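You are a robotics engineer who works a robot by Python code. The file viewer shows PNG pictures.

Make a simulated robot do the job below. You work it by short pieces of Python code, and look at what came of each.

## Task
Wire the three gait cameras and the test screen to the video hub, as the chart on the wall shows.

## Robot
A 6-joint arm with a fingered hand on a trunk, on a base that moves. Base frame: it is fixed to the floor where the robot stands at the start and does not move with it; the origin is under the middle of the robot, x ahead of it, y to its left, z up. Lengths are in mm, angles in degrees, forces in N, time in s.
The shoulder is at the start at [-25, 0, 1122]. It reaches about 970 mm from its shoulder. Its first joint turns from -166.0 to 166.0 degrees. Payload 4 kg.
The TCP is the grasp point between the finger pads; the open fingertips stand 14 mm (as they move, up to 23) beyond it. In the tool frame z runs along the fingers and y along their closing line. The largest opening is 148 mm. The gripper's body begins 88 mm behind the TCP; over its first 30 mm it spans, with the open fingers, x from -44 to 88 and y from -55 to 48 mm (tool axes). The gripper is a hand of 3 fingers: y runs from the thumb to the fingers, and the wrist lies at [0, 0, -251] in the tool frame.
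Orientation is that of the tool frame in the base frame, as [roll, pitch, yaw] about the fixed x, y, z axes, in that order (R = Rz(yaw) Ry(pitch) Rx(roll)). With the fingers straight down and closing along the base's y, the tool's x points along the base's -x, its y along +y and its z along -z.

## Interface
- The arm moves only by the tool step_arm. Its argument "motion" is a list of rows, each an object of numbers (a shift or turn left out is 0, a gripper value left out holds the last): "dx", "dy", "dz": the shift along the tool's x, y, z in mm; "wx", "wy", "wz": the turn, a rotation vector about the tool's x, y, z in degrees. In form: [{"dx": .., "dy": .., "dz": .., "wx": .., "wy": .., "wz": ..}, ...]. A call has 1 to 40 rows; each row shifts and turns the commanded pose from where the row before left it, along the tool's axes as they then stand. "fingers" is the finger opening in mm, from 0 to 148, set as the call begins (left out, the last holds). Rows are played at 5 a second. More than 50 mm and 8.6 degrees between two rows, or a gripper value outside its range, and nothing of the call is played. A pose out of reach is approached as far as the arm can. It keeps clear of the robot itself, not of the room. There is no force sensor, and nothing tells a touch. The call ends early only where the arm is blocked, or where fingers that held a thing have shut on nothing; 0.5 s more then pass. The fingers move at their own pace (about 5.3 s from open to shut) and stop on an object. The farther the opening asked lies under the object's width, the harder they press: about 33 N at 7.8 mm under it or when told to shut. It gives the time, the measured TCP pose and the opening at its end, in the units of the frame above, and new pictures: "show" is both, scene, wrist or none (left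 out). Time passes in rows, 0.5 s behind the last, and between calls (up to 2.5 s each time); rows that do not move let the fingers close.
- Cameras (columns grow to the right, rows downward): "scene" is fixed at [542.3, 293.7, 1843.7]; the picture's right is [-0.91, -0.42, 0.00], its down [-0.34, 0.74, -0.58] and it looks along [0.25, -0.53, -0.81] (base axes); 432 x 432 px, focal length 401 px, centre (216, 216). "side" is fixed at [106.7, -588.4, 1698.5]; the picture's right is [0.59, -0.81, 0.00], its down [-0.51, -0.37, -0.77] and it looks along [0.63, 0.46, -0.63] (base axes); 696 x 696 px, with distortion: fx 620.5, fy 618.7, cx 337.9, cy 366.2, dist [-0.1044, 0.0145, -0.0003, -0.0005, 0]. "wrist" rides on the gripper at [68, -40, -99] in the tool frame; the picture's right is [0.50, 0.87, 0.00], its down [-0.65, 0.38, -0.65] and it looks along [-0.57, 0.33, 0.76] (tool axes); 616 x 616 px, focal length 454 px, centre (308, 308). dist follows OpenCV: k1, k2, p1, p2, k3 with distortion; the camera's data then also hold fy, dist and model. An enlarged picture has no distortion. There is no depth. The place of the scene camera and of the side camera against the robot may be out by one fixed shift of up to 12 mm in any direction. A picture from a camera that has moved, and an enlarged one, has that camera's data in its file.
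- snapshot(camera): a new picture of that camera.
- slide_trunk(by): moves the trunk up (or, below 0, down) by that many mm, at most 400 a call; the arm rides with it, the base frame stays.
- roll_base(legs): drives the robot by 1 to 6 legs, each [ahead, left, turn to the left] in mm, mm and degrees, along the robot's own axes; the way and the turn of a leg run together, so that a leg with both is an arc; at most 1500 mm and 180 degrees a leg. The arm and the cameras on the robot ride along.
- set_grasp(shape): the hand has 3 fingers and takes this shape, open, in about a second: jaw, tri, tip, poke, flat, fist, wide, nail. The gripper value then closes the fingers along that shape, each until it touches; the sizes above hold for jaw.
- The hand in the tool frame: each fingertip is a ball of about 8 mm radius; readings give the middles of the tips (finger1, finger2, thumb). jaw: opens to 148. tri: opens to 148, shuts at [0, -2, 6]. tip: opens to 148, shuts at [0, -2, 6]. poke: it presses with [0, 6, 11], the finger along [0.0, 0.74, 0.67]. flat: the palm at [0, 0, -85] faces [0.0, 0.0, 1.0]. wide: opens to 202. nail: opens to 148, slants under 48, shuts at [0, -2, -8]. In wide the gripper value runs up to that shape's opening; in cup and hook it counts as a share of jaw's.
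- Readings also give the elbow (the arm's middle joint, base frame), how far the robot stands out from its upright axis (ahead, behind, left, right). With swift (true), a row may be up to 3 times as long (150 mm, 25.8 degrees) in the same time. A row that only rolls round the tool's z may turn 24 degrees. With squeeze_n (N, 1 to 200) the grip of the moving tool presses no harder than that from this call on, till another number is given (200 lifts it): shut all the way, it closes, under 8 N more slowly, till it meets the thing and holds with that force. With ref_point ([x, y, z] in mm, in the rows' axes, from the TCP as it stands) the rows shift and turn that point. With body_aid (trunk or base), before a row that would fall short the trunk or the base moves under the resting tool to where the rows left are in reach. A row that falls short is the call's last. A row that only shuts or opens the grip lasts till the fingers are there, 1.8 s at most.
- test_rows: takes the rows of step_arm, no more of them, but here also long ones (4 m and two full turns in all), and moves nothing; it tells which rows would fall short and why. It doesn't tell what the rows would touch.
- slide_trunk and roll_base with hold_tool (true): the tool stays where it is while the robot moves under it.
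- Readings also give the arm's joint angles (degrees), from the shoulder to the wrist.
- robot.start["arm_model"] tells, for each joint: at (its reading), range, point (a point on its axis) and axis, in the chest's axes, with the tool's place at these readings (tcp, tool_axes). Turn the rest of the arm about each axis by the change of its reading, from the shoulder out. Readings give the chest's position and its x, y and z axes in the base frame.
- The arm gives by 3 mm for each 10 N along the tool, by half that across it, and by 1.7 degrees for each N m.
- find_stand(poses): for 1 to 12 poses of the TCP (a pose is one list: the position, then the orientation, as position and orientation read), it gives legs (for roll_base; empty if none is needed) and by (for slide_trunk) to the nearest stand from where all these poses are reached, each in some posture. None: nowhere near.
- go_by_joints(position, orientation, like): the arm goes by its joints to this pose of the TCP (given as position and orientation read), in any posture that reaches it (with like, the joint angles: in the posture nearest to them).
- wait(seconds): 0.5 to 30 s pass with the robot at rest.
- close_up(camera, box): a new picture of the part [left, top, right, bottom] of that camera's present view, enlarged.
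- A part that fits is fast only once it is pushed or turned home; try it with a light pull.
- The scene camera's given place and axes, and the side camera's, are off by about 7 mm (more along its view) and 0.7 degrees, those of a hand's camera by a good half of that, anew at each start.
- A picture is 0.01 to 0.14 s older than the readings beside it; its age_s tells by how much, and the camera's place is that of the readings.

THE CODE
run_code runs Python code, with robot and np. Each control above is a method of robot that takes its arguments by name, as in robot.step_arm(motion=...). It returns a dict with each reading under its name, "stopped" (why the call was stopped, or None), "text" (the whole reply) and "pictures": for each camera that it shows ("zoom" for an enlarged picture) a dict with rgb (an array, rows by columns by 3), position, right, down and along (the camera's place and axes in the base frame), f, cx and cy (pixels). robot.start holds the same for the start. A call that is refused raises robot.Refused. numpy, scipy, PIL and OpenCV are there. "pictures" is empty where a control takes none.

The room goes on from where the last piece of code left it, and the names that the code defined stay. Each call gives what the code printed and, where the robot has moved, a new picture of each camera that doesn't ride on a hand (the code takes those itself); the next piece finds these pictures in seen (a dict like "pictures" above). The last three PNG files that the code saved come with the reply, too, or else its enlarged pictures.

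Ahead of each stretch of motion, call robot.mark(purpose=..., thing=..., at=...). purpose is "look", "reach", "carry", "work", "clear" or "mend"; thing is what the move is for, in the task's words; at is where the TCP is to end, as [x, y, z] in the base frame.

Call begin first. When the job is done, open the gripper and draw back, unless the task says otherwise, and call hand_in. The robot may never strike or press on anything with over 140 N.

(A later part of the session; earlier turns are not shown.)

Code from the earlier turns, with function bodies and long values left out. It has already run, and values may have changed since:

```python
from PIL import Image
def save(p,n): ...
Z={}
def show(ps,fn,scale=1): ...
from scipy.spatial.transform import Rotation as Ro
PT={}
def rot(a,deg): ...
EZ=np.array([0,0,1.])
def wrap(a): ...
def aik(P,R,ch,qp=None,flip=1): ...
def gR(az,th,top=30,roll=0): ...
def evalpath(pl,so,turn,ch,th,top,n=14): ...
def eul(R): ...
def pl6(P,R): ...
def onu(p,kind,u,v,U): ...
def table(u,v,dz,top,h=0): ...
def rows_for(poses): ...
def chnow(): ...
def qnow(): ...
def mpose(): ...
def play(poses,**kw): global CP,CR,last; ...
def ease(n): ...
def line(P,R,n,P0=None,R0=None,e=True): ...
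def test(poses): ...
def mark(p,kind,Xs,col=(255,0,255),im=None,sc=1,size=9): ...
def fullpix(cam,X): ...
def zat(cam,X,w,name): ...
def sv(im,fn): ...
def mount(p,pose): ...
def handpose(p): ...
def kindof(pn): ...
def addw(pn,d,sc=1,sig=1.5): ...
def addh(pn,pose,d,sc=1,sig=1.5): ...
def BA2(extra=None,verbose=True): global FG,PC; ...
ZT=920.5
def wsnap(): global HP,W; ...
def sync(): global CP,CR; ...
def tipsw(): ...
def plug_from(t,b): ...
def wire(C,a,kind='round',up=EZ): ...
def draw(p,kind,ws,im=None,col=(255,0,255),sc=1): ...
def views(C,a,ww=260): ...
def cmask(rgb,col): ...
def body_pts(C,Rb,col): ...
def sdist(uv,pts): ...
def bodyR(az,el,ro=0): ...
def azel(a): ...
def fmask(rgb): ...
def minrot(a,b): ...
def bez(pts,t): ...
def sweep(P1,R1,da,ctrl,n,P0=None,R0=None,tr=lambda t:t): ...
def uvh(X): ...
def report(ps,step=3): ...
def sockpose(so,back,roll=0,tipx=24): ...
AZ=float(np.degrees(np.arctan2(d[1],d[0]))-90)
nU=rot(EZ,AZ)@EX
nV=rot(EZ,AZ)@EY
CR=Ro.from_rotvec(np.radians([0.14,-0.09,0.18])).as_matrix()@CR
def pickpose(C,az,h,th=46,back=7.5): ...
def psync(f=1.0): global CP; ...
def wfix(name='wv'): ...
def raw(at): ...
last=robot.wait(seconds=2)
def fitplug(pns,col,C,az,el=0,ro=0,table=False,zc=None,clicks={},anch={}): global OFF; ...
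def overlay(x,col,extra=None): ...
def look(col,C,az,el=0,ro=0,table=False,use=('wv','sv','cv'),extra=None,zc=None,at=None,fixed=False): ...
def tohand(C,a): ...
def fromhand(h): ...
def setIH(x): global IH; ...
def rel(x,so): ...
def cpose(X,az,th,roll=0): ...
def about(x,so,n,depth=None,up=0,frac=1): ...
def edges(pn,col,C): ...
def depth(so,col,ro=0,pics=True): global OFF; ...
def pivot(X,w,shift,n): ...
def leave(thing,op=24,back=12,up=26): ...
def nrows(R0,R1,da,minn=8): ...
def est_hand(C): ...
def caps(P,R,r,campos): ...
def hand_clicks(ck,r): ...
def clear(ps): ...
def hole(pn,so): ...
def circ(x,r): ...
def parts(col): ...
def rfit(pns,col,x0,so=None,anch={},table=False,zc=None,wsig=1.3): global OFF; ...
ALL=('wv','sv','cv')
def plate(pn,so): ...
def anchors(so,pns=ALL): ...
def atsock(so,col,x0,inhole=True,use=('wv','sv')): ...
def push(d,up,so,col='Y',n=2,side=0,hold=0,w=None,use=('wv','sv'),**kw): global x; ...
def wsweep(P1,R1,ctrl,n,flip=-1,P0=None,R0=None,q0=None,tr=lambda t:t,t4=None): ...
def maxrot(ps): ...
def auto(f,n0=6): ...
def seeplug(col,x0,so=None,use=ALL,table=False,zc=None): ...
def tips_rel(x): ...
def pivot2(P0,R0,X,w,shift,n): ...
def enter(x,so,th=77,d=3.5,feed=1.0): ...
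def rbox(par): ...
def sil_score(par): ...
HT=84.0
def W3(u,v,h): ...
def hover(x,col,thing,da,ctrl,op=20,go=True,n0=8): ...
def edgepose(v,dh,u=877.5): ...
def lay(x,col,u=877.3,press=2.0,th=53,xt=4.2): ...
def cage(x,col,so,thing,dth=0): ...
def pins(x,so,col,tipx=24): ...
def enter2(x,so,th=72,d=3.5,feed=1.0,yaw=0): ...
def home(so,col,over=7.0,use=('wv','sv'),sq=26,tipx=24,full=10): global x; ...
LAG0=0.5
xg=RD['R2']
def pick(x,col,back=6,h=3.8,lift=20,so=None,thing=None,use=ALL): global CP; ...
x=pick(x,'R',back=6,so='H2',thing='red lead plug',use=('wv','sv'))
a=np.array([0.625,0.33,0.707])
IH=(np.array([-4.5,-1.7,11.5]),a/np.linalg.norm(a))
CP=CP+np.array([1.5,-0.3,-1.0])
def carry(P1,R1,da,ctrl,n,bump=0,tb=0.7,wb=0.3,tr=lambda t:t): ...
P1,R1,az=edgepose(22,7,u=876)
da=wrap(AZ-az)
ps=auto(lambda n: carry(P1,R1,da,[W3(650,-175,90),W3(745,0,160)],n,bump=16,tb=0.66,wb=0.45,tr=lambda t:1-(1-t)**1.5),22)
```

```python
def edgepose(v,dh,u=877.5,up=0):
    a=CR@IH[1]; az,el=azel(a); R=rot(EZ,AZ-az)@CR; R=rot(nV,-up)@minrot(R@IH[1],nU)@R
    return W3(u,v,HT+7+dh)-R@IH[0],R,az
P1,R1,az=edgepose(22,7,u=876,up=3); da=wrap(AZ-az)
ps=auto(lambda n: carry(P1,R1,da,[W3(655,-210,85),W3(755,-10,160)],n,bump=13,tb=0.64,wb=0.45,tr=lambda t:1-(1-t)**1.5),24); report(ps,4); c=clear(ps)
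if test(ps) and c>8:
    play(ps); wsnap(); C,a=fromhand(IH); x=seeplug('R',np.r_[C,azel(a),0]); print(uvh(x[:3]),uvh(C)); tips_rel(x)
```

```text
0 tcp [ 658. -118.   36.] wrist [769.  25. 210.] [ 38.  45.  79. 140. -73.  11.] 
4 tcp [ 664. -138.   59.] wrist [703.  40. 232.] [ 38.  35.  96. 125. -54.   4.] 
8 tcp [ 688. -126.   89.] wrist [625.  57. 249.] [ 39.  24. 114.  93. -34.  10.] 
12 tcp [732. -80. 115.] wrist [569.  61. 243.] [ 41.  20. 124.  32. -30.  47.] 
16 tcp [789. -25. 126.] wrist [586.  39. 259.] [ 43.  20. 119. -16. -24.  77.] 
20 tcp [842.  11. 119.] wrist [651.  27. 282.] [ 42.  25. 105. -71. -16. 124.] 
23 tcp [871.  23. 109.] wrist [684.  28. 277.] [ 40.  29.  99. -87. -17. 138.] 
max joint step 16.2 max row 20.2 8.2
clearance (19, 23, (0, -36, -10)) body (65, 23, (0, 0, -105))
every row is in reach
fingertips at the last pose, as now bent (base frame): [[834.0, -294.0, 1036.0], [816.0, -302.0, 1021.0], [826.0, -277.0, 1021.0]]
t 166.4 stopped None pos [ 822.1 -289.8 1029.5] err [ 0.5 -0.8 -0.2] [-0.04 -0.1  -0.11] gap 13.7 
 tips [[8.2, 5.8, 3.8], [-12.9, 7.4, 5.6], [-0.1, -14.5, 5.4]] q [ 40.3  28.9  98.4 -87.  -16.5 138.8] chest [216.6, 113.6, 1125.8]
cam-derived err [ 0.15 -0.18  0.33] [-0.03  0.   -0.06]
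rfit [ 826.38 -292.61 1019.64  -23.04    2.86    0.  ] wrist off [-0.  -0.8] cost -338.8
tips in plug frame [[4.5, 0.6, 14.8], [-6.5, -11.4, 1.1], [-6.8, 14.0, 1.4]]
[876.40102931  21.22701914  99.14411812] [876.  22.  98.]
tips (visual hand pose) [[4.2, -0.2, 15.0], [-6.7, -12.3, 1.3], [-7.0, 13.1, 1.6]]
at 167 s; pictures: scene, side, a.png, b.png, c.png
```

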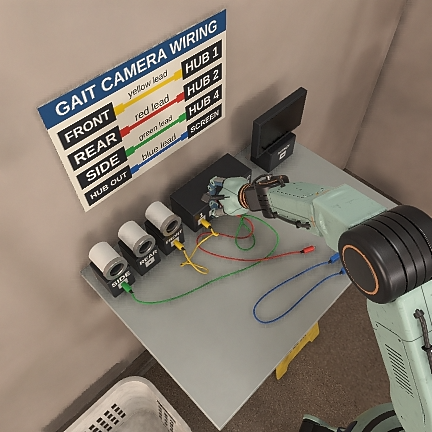

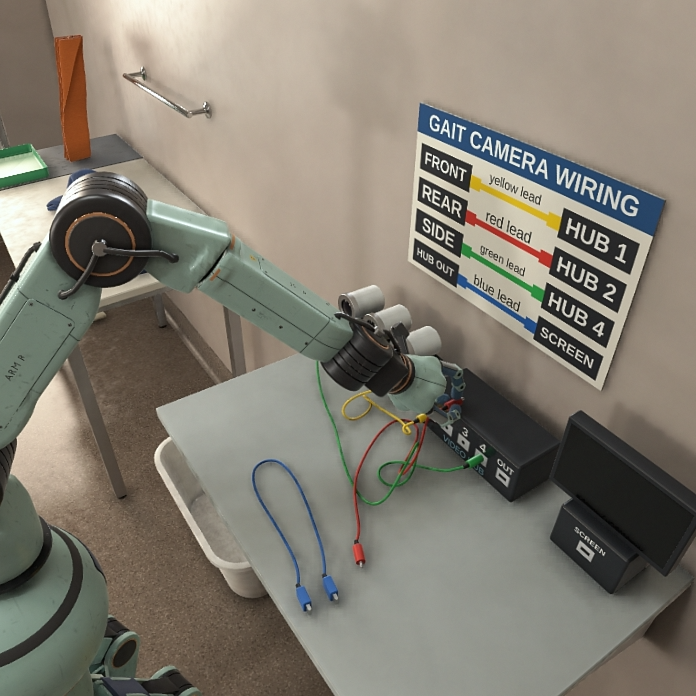

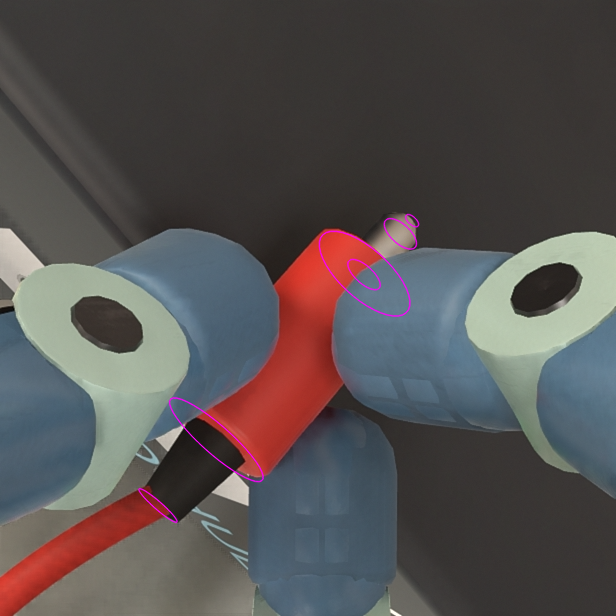

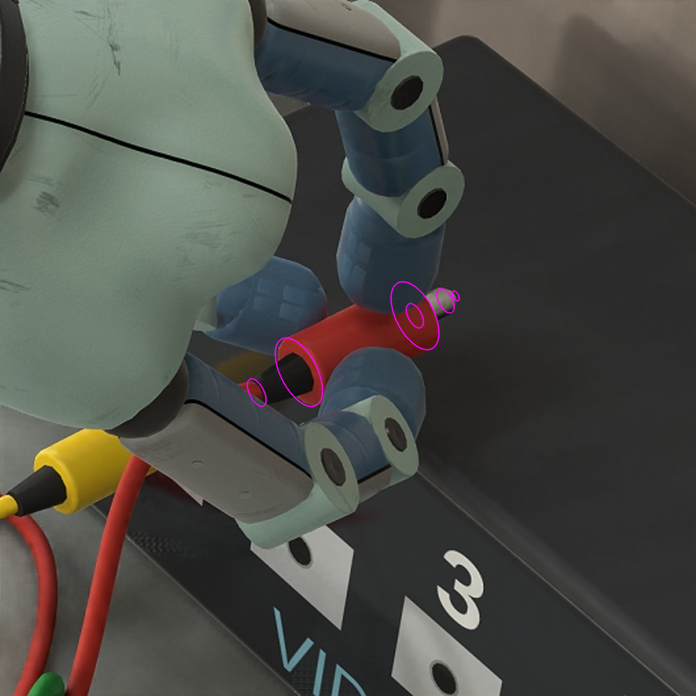

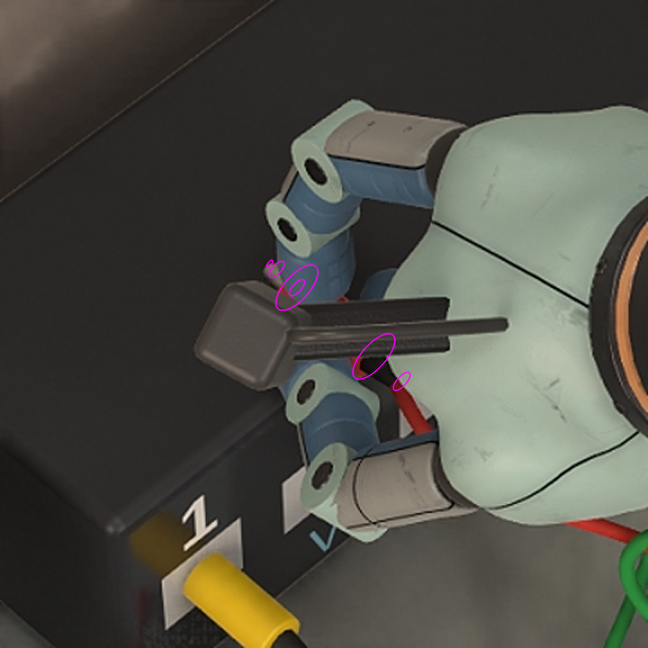

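```python
x[:3]=0.3*x[:3]+0.7*fromhand(IH)[0]
x=lay(x,'R',u=876.0,xt=5.9,th=53)
```

```text
IH [-4.3 -1.3 11.4] [0.605 0.362 0.709]
t 167.5 stopped None pos [ 823.6 -288.8 1021.6] err [2.1 0.1 1.2] [-0.04 -0.1  -0.01] gap 13.7 
 tips [[8.2, 5.8, 3.8], [-12.9, 7.4, 5.6], [-0.1, -14.5, 5.4]] q [ 40.2  29.7  98.7 -82.8 -16.5 134.4] chest [216.3, 113.7, 1125.8]
sink [-1.531028   0.        -6.7315496]
t 168.6 stopped None pos [ 819.9 -289.6 1013.8] err [-0.2 -1.2  0.2] [-0.11  0.05  0.04] gap 22.8 
 tips [[13.5, 7.9, 5.3], [-14.6, 10.0, 5.0], [0.3, -17.0, 5.3]] q [ 40.6  30.4 102.6 -57.  -20.7 108.5] chest [215.8, 114.0, 1125.7]
cam-derived err [-1.61  0.46  1.16] [-0.24  0.07 -0.17]
rfit [ 826.75 -292.87 1011.1   -13.78    0.27    0.  ] wrist off [-0.5  0.2] cost -913.8
tips in plug frame [[6.0, 0.6, 11.8], [-10.6, -12.9, -6.6], [-6.1, 17.6, -7.1]]
[876.83328369  21.11930387  90.59566245]
tips (visual hand pose) [[5.1, -0.2, 12.4], [-11.4, -13.7, -5.9], [-6.9, 16.8, -6.5]]
at 169 s; pictures: scene, side, b.png, c.png, a.png
```

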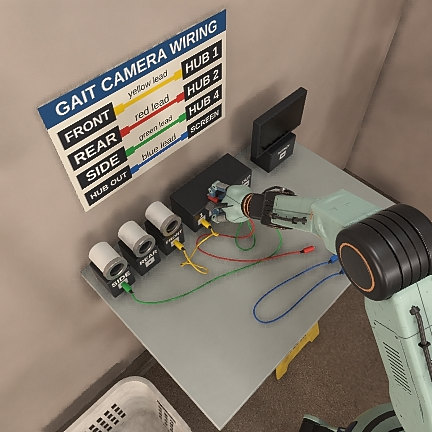

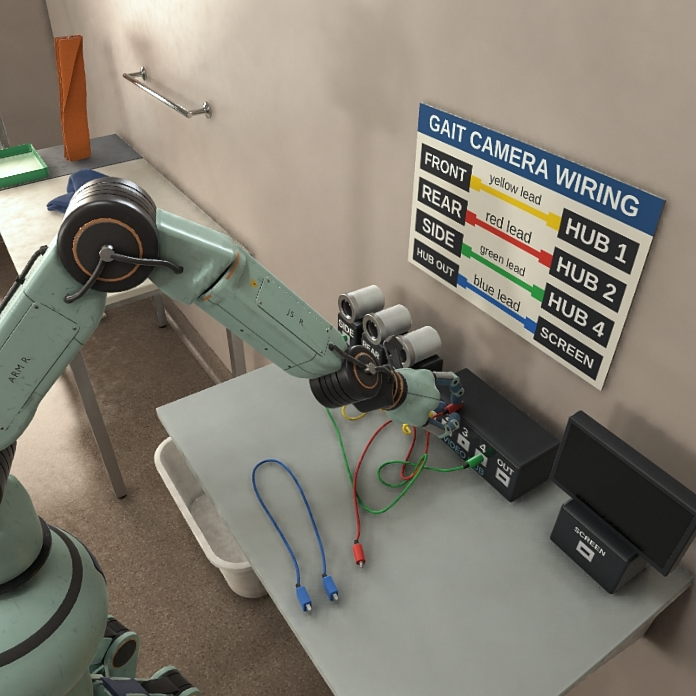

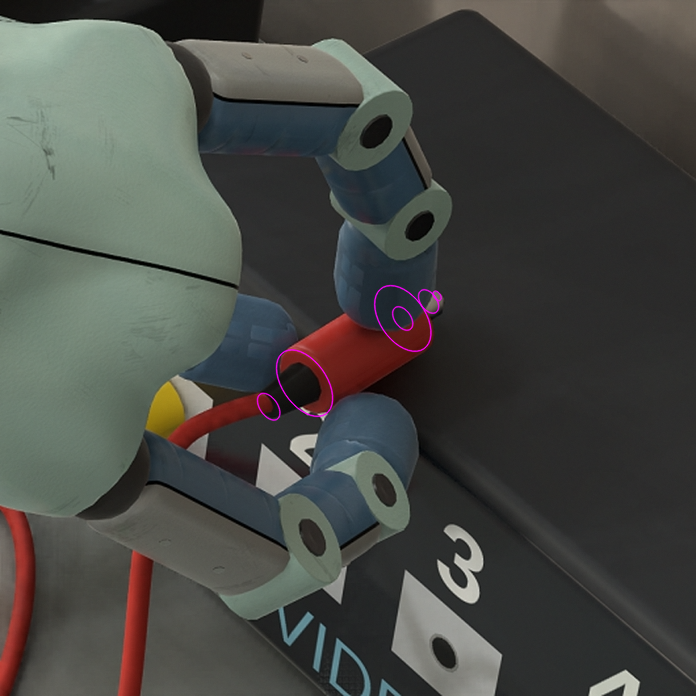

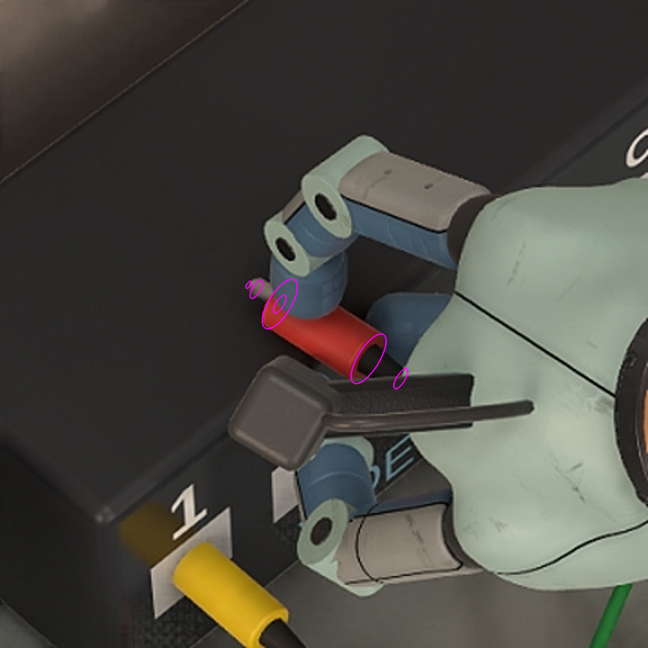

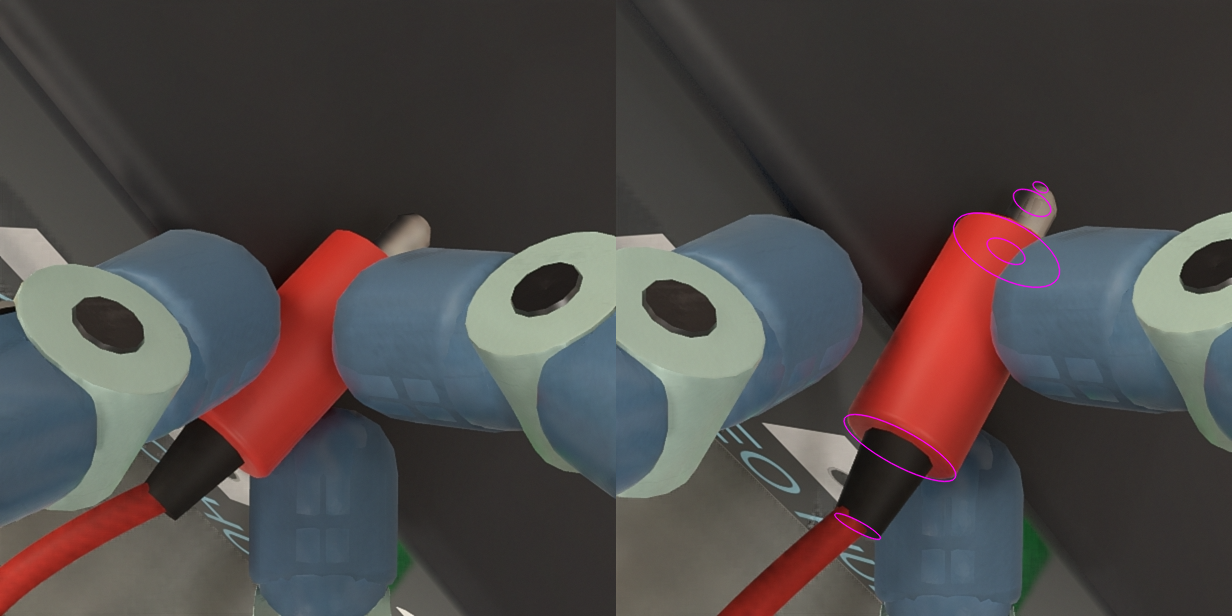

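```python
x=cage(x,'R','H2','red lead plug',3)
```

```text
t 169.7 stopped None pos [ 819.5 -288.3 1013.3] err [-0.8  0.2  0.3] [0.02 0.09 0.13] gap 17.2 
 tips [[13.3, 7.9, 5.1], [-10.1, 6.9, 4.5], [0.2, -14.7, 5.3]] q [ 40.7  30.7 104.6 -47.9 -24.4  99.3] chest [215.0, 113.2, 1125.0]
cam-derived err [-1.5   1.52  1.22] [-0.07  0.2   0.04]
rfit [ 826.89 -286.57 1011.47   -1.65    1.26    0.  ] wrist off [ 0.6 -1. ] cost -982.2
tips in plug frame [[5.6, -6.9, 11.4], [-9.9, -12.6, -5.2], [-1.8, 9.8, -7.3]]
tips (visual hand pose) [[3.4, -6.3, 11.3], [-12.1, -12.1, -5.3], [-4.0, 10.4, -7.4]]
IH [ 3.7 -2.8  5.3] [ 0.645 -0.037  0.764]
t 170.6 stopped None pos [ 815.5 -286.7 1021.8] err [ 0.8 -0.4 -0.2] [-0.07 -0.06  0.09] gap 15.4 
 tips [[13.4, 6.8, 4.9], [-11.7, 7.3, 5.6], [0.2, -14.7, 5.3]] q [ 41.   29.4 105.4 -48.8 -24.3 100.2] chest [216.4, 111.4, 1126.1]
cam-derived err [ 0.25 -0.48  0.34] [-0.09  0.05 -0.22]
rfit [ 823.77 -285.9  1019.79   -0.75   -3.12    0.  ] wrist off [ 0.4 -0.5] cost -918.7
tips in plug frame [[2.1, -4.4, 12.0], [-12.3, -12.2, -7.1], [-3.6, 11.3, -6.9]]
[871.56594987  26.56532914  99.29087207]
tips (visual hand pose) [[1.8, -4.9, 12.0], [-12.5, -12.7, -7.1], [-3.9, 10.8, -6.9]]
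IH [ 4.4 -1.9  8.1] [ 0.593 -0.082  0.801]
at 171 s; pictures: scene, side, b.png, c.png, a.png
```

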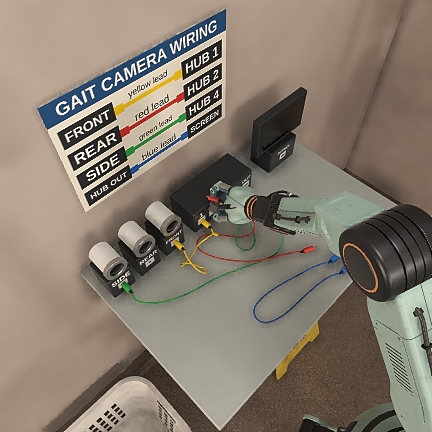

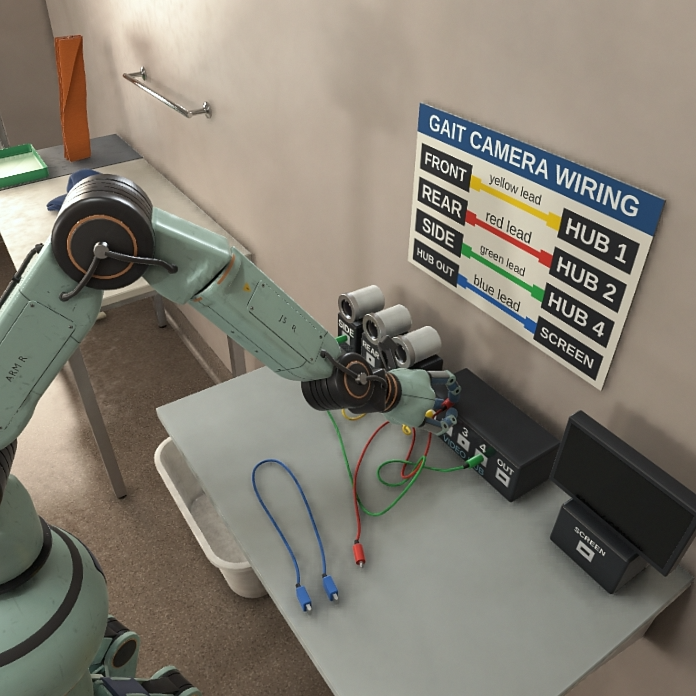

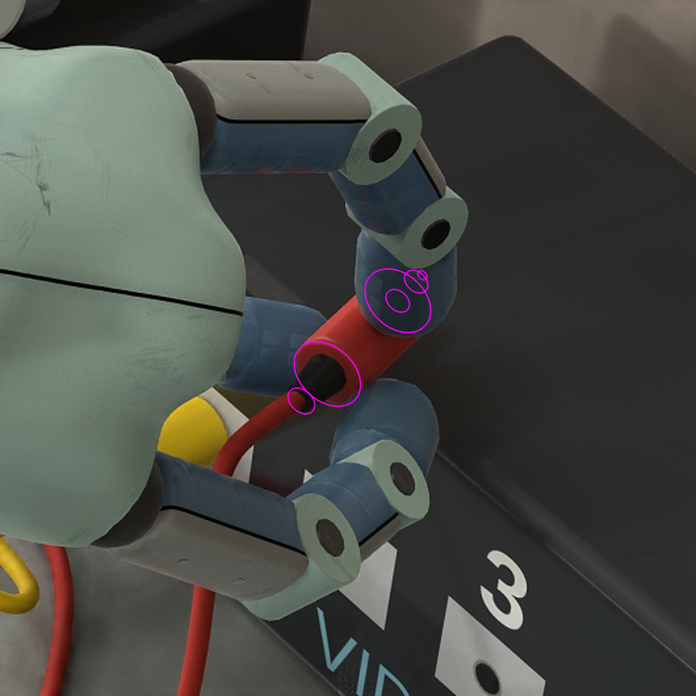

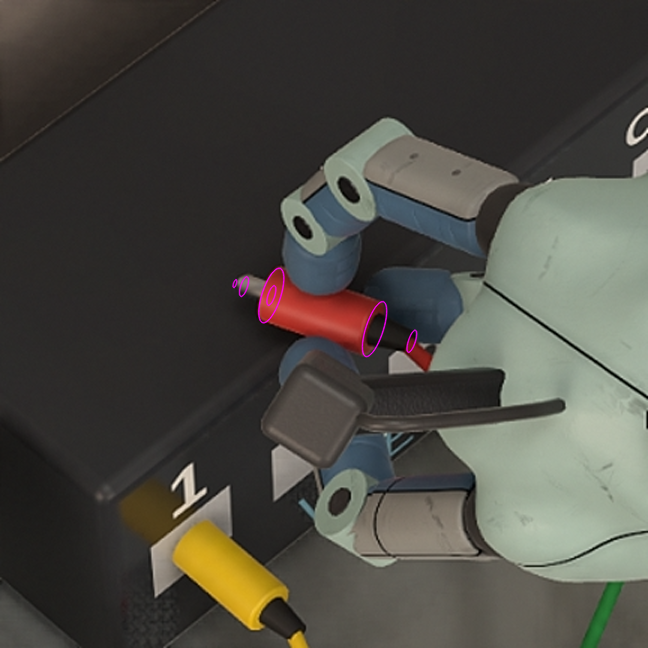

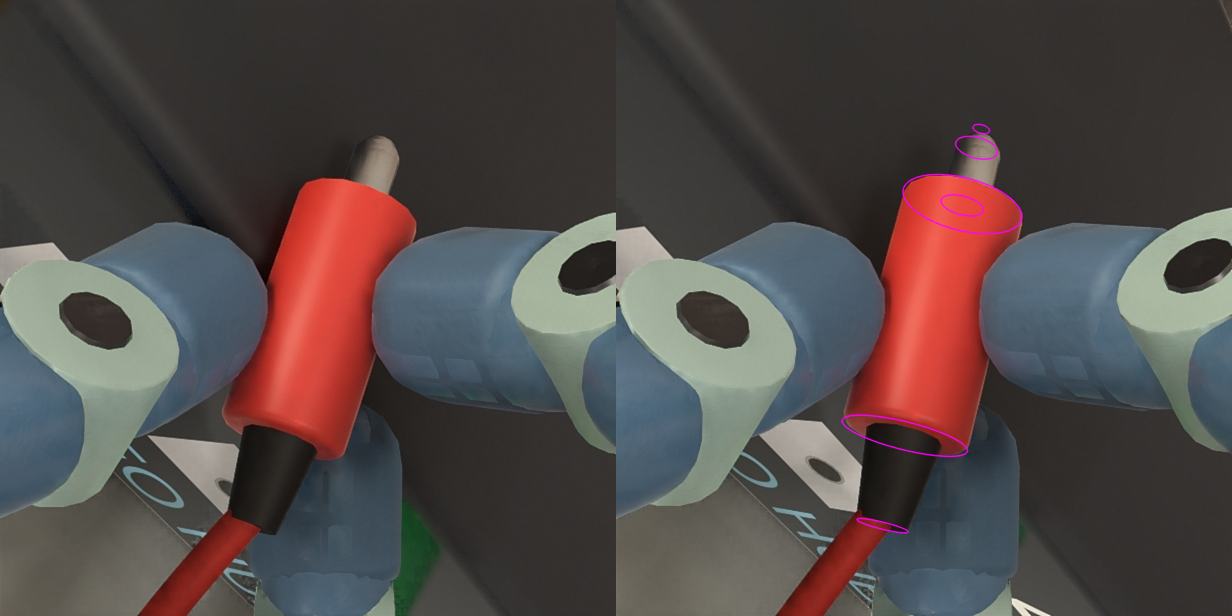

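```python
def fingerpts(T=None):
    T=np.array(last['fingertips']) if T is None else T; out=[]
    for t,a in zip(T,(30,150,-90)):
        r=np.hypot(t[0],t[1]); K=np.array([[r,0,t[2]],[r+16,0,-9],[r+30,0,-39],[36,0,-88]])
        out.append(np.vstack([np.linspace(K[i],K[i+1],8) for i in range(3)])@rot(EZ,a).T)
    return np.array(out)
def nb(P,R,so):
    F=P+fingerpts()@R.T; L=np.array([PT[so]-s*nU for s in np.arange(0,39,2.)]); rad=np.where(np.arange(0,39,2.)<=24,7,4)
    d=(np.linalg.norm(F[:,:,None]-L,axis=-1)-rad-9).min((1,2)); return d.round(1),round(F[...,2].min()-ZT-9,1)
for ro in (0,-8,-15,-25):
    P1,R1,az=sockpose('H2',-3,roll=ro); print(ro,nb(P1,R1,'H1'),np.round(azel(R1[:,2])),aik(P1,R1,chnow(),flip=-1).round(0))
for ro in (0,-10,-20):
    P1,R1=cpose(PT['H2']-17*nU,AZ,72,ro); print('home',ro,nb(P1,R1,'H1'))
zat('side',PT['H2']-50*nU,130,'t1'); save(Z['t1'],'a.png'); zat('scene',PT['H2']-50*nU,100,'t2'); save(Z['t2'],'b.png')
```

```text
0 (array([32.8, 39.3, -5.5]), np.float64(23.8)) [-42. -31.] [ 32.  34. 112.  12. -32.  60.]
-8 (array([31.3, 40. , -2.4]), np.float64(20.9)) [-46. -28.] [ 30.  35. 113.  21. -37.  47.]
-15 (array([29.8, 40.4,  1.6]), np.float64(17.4)) [-49. -25.] [ 28.  36. 113.  27. -42.  38.]
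-25 (array([27.1, 40.8,  7.9]), np.float64(12.5)) [-53. -20.] [ 26.  39. 113.  32. -50.  28.]
home 0 (array([28.5, 38.4,  3.6]), np.float64(21.2))
home -10 (array([26.1, 39.1,  8.2]), np.float64(16.7))
home -20 (array([23.5, 39.5, 13.3]), np.float64(11.0))
at 171 s; pictures: a.png, b.png
```

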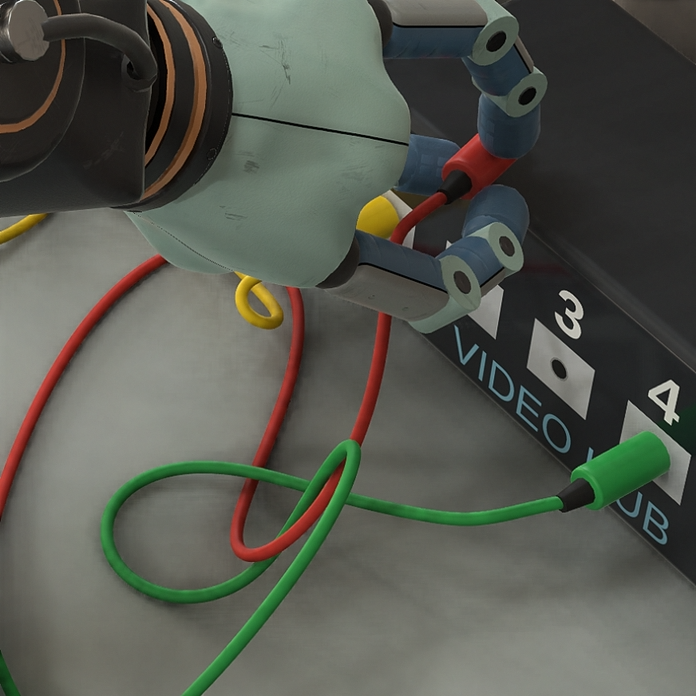

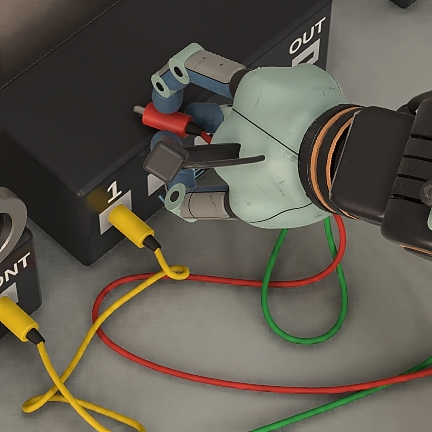

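```python
def sockpose2(so,back,yaw=0,roll=0,tipx=24,pitch=0):
    a=CR@IH[1]; az,el=azel(a); R=rot(EZ,AZ-az)@CR; R=rot(EZ,yaw)@rot(nV,-pitch)@rot(nU,roll)@minrot(R@IH[1],nU)@R
    return PT[so]-(tipx+back)*(R@IH[1])-R@IH[0],R,az
P1,R1,az=sockpose2('H2',4.5,yaw=12,roll=-4)
ps=sweep(P1,R1,AZ+12-az,[CP-45*nU-8*nV+[0,0,8],P1-25*nU-12*nV+[0,0,12]],8)
report(ps); clear(ps)
for P,R in ps: print(uvh(P+R@IH[0]+24*R@IH[1]).round(0),nb(P,R,'H1')[0][2],end=' ')
if test(ps):
    play(ps); wsnap(); C,a=fromhand(IH); x=atsock('H2','R',np.r_[C,azel(a),0],inhole=False,use=ALL); tips_rel(x); sv(np.array(Image.open('a.png')),'b.png'); pins(x,'H2','R')
```

```text
0 tcp [853.  21. 102.] wrist [644.  29. 241.] [ 41.  28. 108. -45. -25.  97.] 
3 tcp [825.  14.  79.] wrist [613.  36. 211.] [ 41.  28. 115. -29. -31.  81.] 
6 tcp [834.  17.  46.] wrist [620.  55. 171.] [ 39.  33. 115. -15. -36.  70.] 
7 tcp [839.  19.  42.] wrist [625.  61. 166.] [ 38.  34. 114. -12. -36.  69.] 
max joint step 5.9 max row 13.7 1.5
clearance (18, 7, (31, 17, -10)) body (67, 7, (0, 0, -105))
[884.  32.  99.] 44.1 [872.  29.  96.] 44.7 [862.  26.  89.] 41.6 [857.  23.  77.] 36.0 [856.  22.  63.] 29.1 [860.  22.  52.] 22.3 [866.  24.  44.] 16.5 [872.  27.  40.] 11.8 every row is in reach
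fingertips at the last pose, as now bent (base frame): [[802.0, -287.0, 973.0], [786.0, -294.0, 956.0], [799.0, -272.0, 953.0]]
t 172.6 stopped None pos [ 791.  -282.6  963.3] err [ 0.  -1.3  0.9] [-0.08  0.25  0.05] gap 15.0 
 tips [[13.4, 6.8, 4.9], [-10.8, 6.3, 4.4], [0.2, -14.7, 5.3]] q [ 37.7  34.4 113.7 -12.4 -35.5  68.7] chest [216.5, 111.4, 1126.1]
cam-derived err [-0.14 -0.65  0.38] [-0.04  0.16  0.03]
rfit [ 799.49 -282.2   960.66   -9.76   -2.28    0.  ] wrist off [0. 0.] cost -877.5
tip rel socket (u,v,h) [-4.96 -1.48 -0.96] daz 11.1 el -2.3
tips in plug frame [[2.3, -3.5, 12.4], [-11.6, -11.2, -5.9], [-2.9, 10.8, -7.8]]
tips (visual hand pose) [[1.7, -4.2, 12.5], [-12.2, -11.9, -5.8], [-3.5, 10.1, -7.7]]
at 173 s; pictures: scene, side, c.png, b.png, a.png
```

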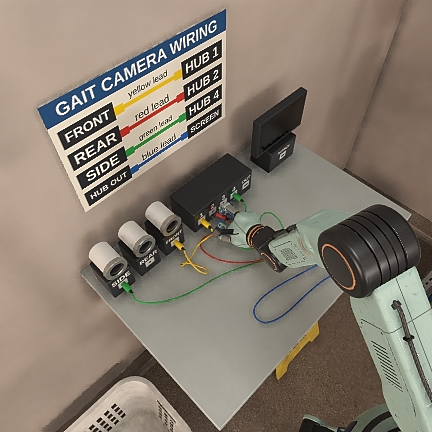

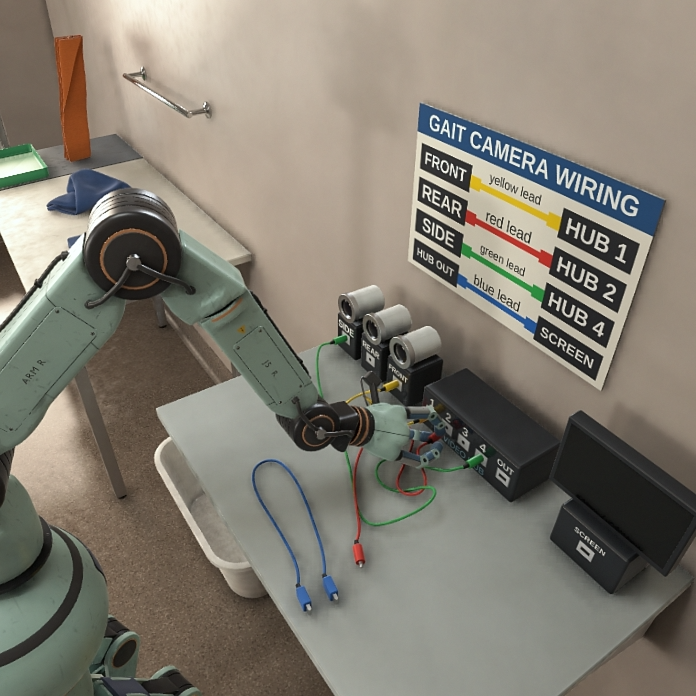

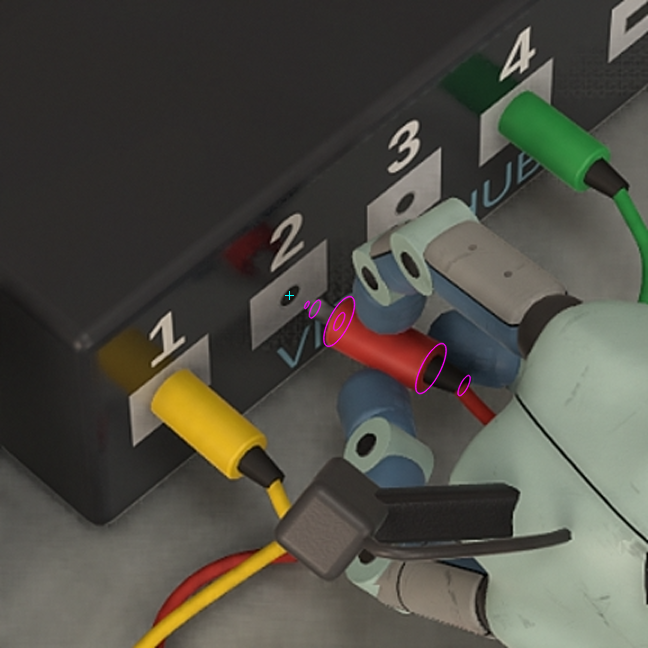

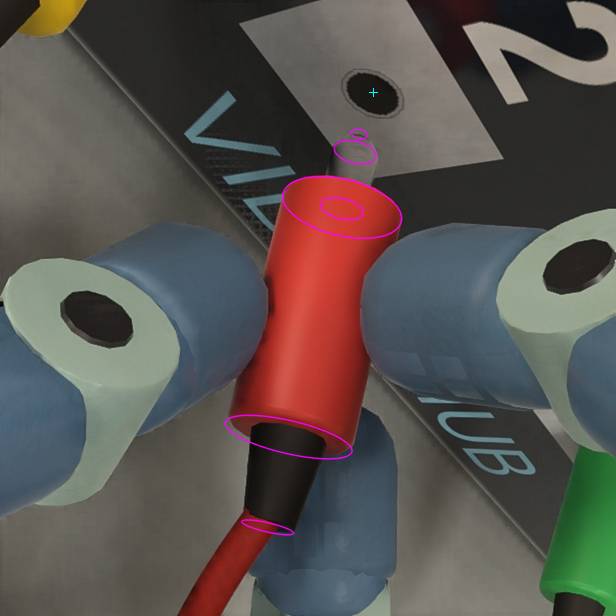

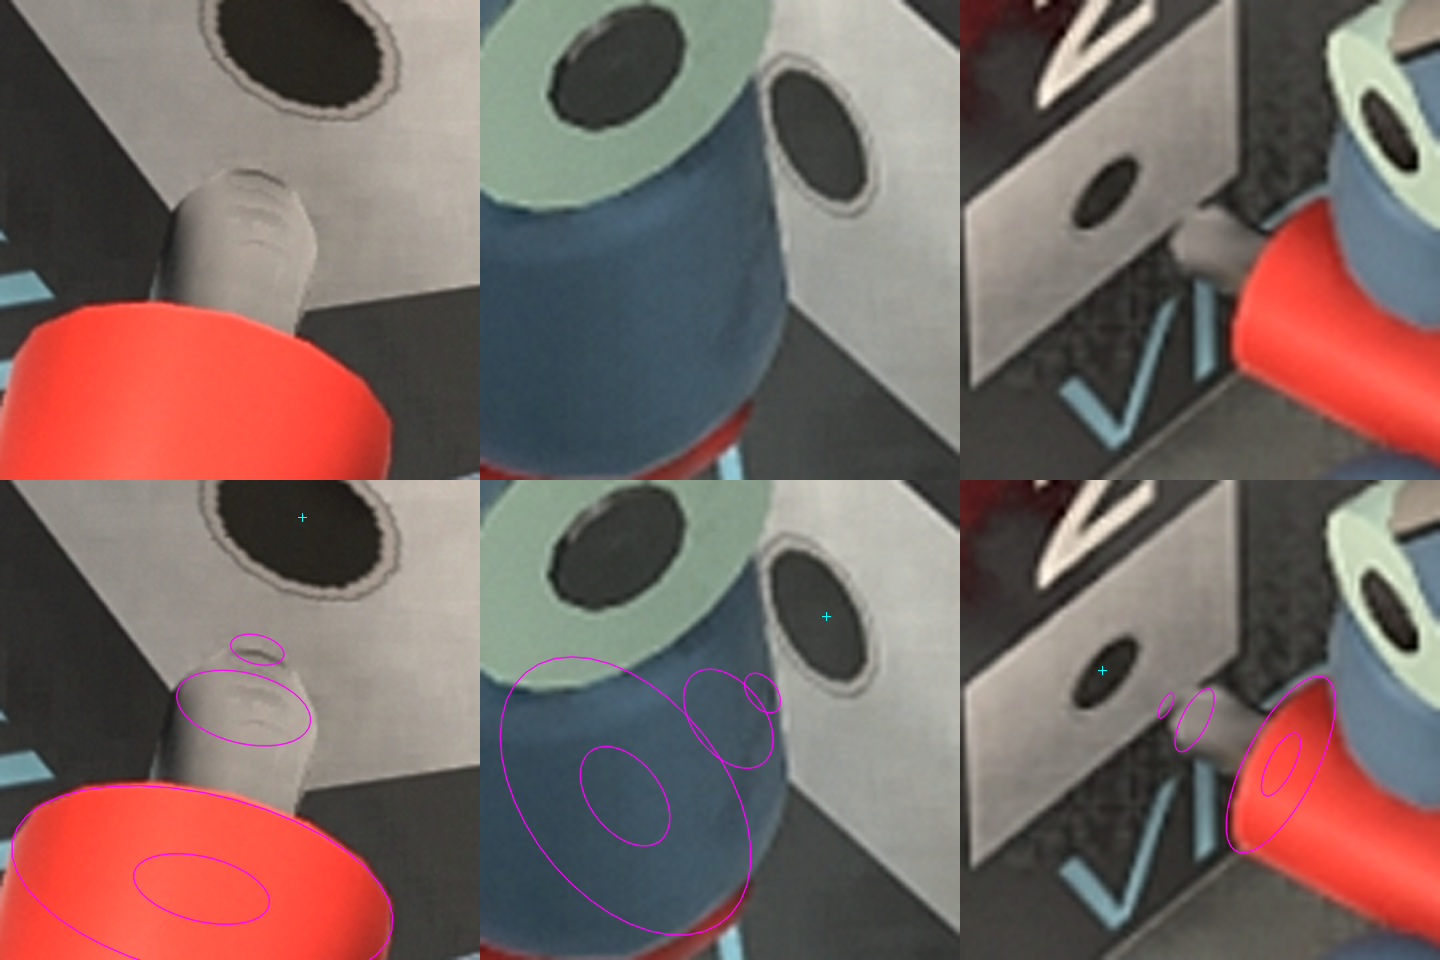

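```python
def enter3(x,so,th=76,yaw=0,roll=0,d=0.7,feed=1.5):
    a=bodyR(*x[3:6])[:,0]; B=x[:3]+21*a; D=PT[so]+d*nU-B; du=D@nU; lat=D-du*nU; e=est_hand(x[:3])-CP
    ps=[(CP+lat*0.8+min(du-4.5,du*0.3)*nU,CR),(CP+lat+(du-2.5)*nU,CR),(CP+D,CR)]
    c=np.array(last['fingertips']).mean(0); X0=CP+D+CR@c; L=(B-(CP+CR@c))@a
    R1=gR(AZ+yaw,th,30,roll); X1=PT[so]+(d+feed-L)*nU-(e-(e@nU)*nU)
    n=max(2,int(np.ceil(np.degrees(Ro.from_matrix(R1@CR.T).magnitude())/4.5)))
    return ps+[(X-R@c,R) for X,R in line(X1,R1,n,X0,CR)]
setIH(x)
robot.mark(purpose='work',thing='red lead plug into HUB 2',at=[float(v) for v in PT['H2']-23*nU])
ps=enter3(x,'H2',th=76,yaw=1,roll=-6); report(ps,1); print([nb(*p,'H1')[0][2] for p in ps])
play(ps); wsnap()
x=atsock('H2','R',np.r_[PT['H2']-21.5*nU,AZ,0,0],use=ALL); tips_rel(x)
```

```text
IH [ 4.  -1.8  7.6] [ 0.558 -0.088  0.825]
0 tcp [842.  21.  43.] wrist [628.  62. 167.] [ 37.  34. 114. -12. -36.  69.] 
1 tcp [845.  21.  43.] wrist [631.  63. 167.] [ 37.  35. 113. -12. -35.  69.] 
2 tcp [848.  21.  43.] wrist [634.  63. 167.] [ 37.  35. 113. -12. -35.  69.] 
3 tcp [848.  22.  42.] wrist [628.  58. 157.] [ 38.  36. 113. -14. -39.  69.] 
4 tcp [848.  24.  42.] wrist [620.  52. 143.] [ 39.  37. 114. -16. -46.  68.] 
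5 tcp [848.  25.  42.] wrist [613.  43. 126.] [ 40.  39. 114. -19. -52.  67.] 
6 tcp [848.  26.  41.] wrist [607.  35. 111.] [ 41.  41. 114. -22. -58.  66.] 
7 tcp [848.  27.  41.] wrist [605.  29. 101.] [ 41.  43. 114. -23. -62.  66.] 
max joint step 6.7 max row 3.6 4.9
[np.float64(8.9), np.float64(6.4), np.float64(5.1), np.float64(5.7), np.float64(6.8), np.float64(8.0), np.float64(9.0), np.float64(9.8)]
t 174.5 stopped None pos [ 802.2 -277.6  961.1] err [-0.2 -0.7 -0.2] [-0.05  0.06 -0.19] gap 13.5 
 tips [[12.9, 8.9, 4.9], [-10.6, 6.0, 4.0], [-0.1, -13.1, 6.0]] q [ 41.5  43.  113.6 -23.3 -61.5  65.7] chest [216.0, 111.3, 1126.1]
cam-derived err [-0.7  -1.89  0.2 ] [-0.13  0.12 -0.13]
rfit [ 807.76 -279.06  961.83  -19.04   -2.68    0.  ] wrist off [0. 0.] cost -793.9
tip rel socket (u,v,h) [2.08 0.54 0.05] daz 1.8 el -2.7
tips in plug frame [[2.1, 0.4, 13.6], [-3.3, -10.9, -6.5], [-1.0, 10.6, -9.6]]
tips (visual hand pose) [[1.6, -1.4, 13.9], [-3.8, -12.7, -6.2], [-1.5, 8.9, -9.3]]
at 175 s; pictures: scene, side, a.png, b.png, c.png
```

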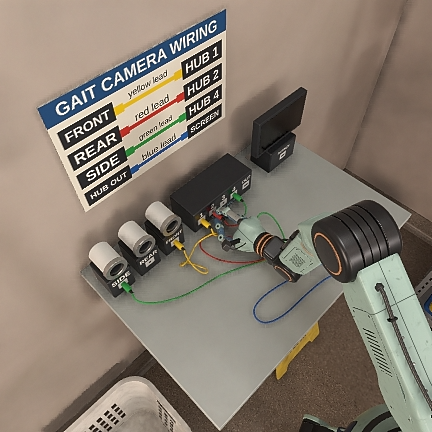

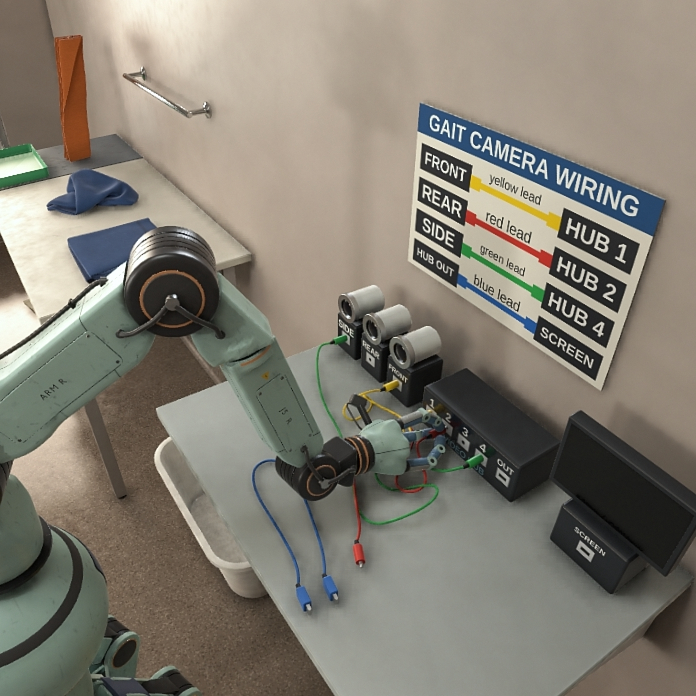

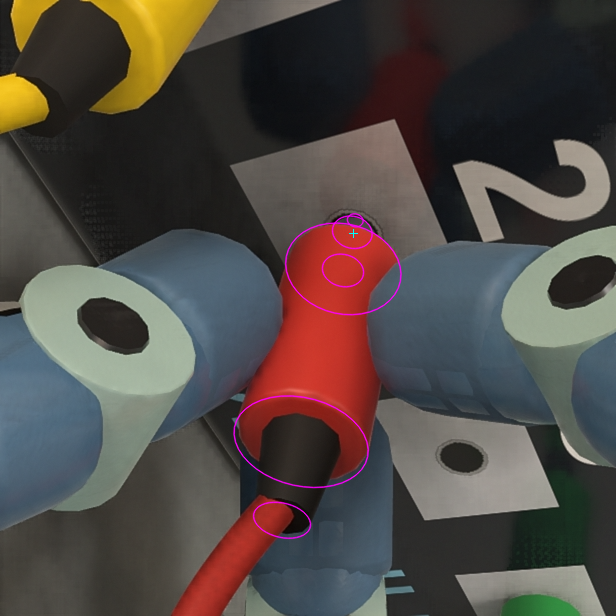

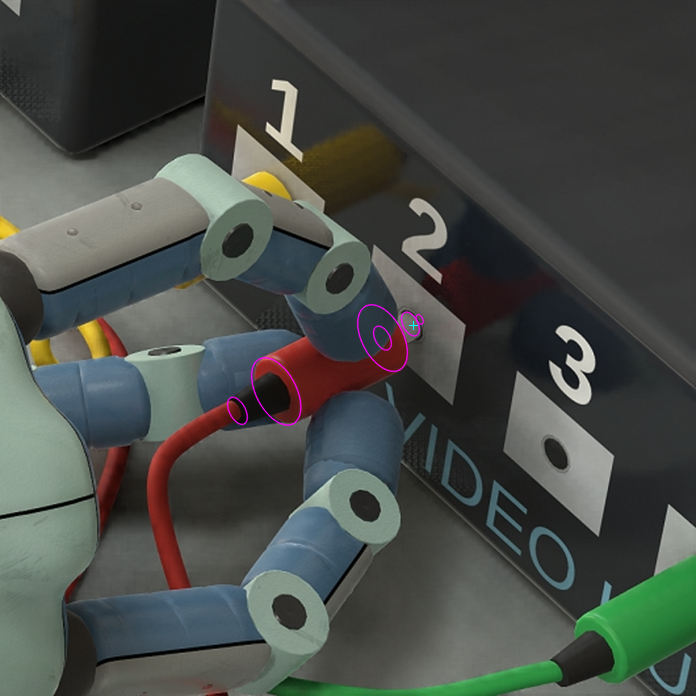

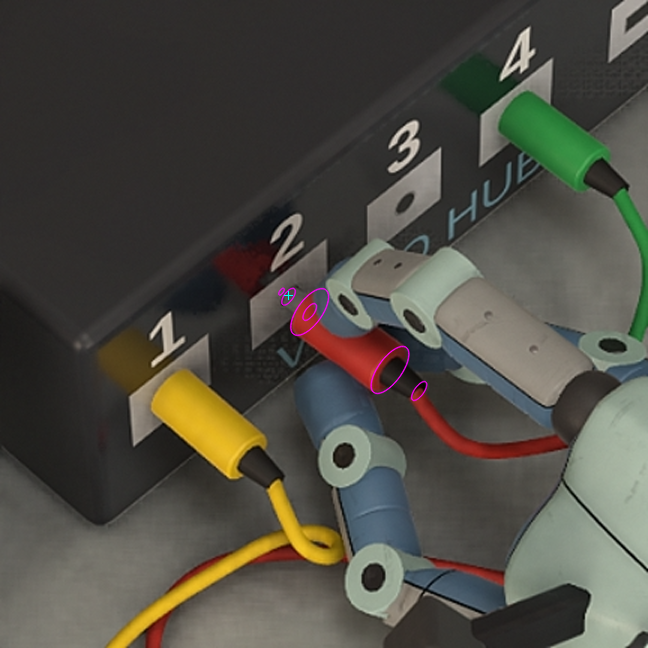

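```python
def home(so,col,over=7.0,use=('wv','sv'),sq=26,tipx=24,full=10,side=0,up=0):
    global x
    setIH(x); d0=(x[:3]-PT[so])@nU+tipx; d=full+over-d0; first=max(0,2.8-d0); wa=Z['wv']; s=side*nV+[0,0,up]
    P0=CP+first*nU+s; play([(P0,CR)]+line(CP+d*nU+s,CR,4,P0,CR),fingers=0,squeeze_n=sq); wsnap()
    x0=np.r_[PT[so]+(full-1.5-tipx)*nU+[0,0,0.5],AZ,0,x[5]]; x=atsock(so,col,x0,use=use); tips_rel(x)
    dep=(x[:3]-PT[so])@nU+tipx; lag=((CP-mpose()[0])@nU+(CP-HP[0])@nU)/2-LAG0; print('depth',dep.round(2),'lag',lag.round(2))
    if dep<full-0.7: print('NOT HOME'); show([wa,np.array(Image.open('a.png'))],'a.png'); return False
    push(-(over+1.8),0,so,col=col,n=2,use=use); dep=(x[:3]-PT[so])@nU+tipx; print('after pull: depth',dep.round(2)); return dep>full-0.7
ok=home('H2','R',use=ALL,side=0.6,up=-0.6); print(ok)
```

```text
IH [1.5 1.2 5.5] [0.181 0.082 0.98 ]
t 175.8 stopped None pos [ 811.5 -280.9  960.9] err [-5.   0.8  0.2] [-0.05  0.06 -0.09] gap 13.4 
 tips [[9.7, 7.8, 4.6], [-9.3, 3.9, 2.8], [0.1, -12.0, 5.8]] q [ 41.   43.7 111.6 -23.2 -60.2  66.2] chest [214.1, 112.5, 1125.2]
cam-derived err [-5.99  0.74  0.29] [ 0.04 -0.06 -0.1 ]
rfit [ 814.71 -280.72  961.93  -21.49   -3.24    0.  ] wrist off [0. 0.] cost -718.0
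tip rel socket (u,v,h) [ 9.16  0.44 -0.08] daz -0.6 el -3.2
tips in plug frame [[8.9, -0.8, 10.2], [3.9, -8.9, -6.8], [6.4, 9.5, -9.1]]
tips (visual hand pose) [[3.9, -3.3, 9.8], [-1.1, -11.3, -7.2], [1.4, 7.0, -9.5]]
depth 9.2 lag 4.89
NOT HOME
False
at 176 s; pictures: scene, side, b.png, c.png, a.png
```

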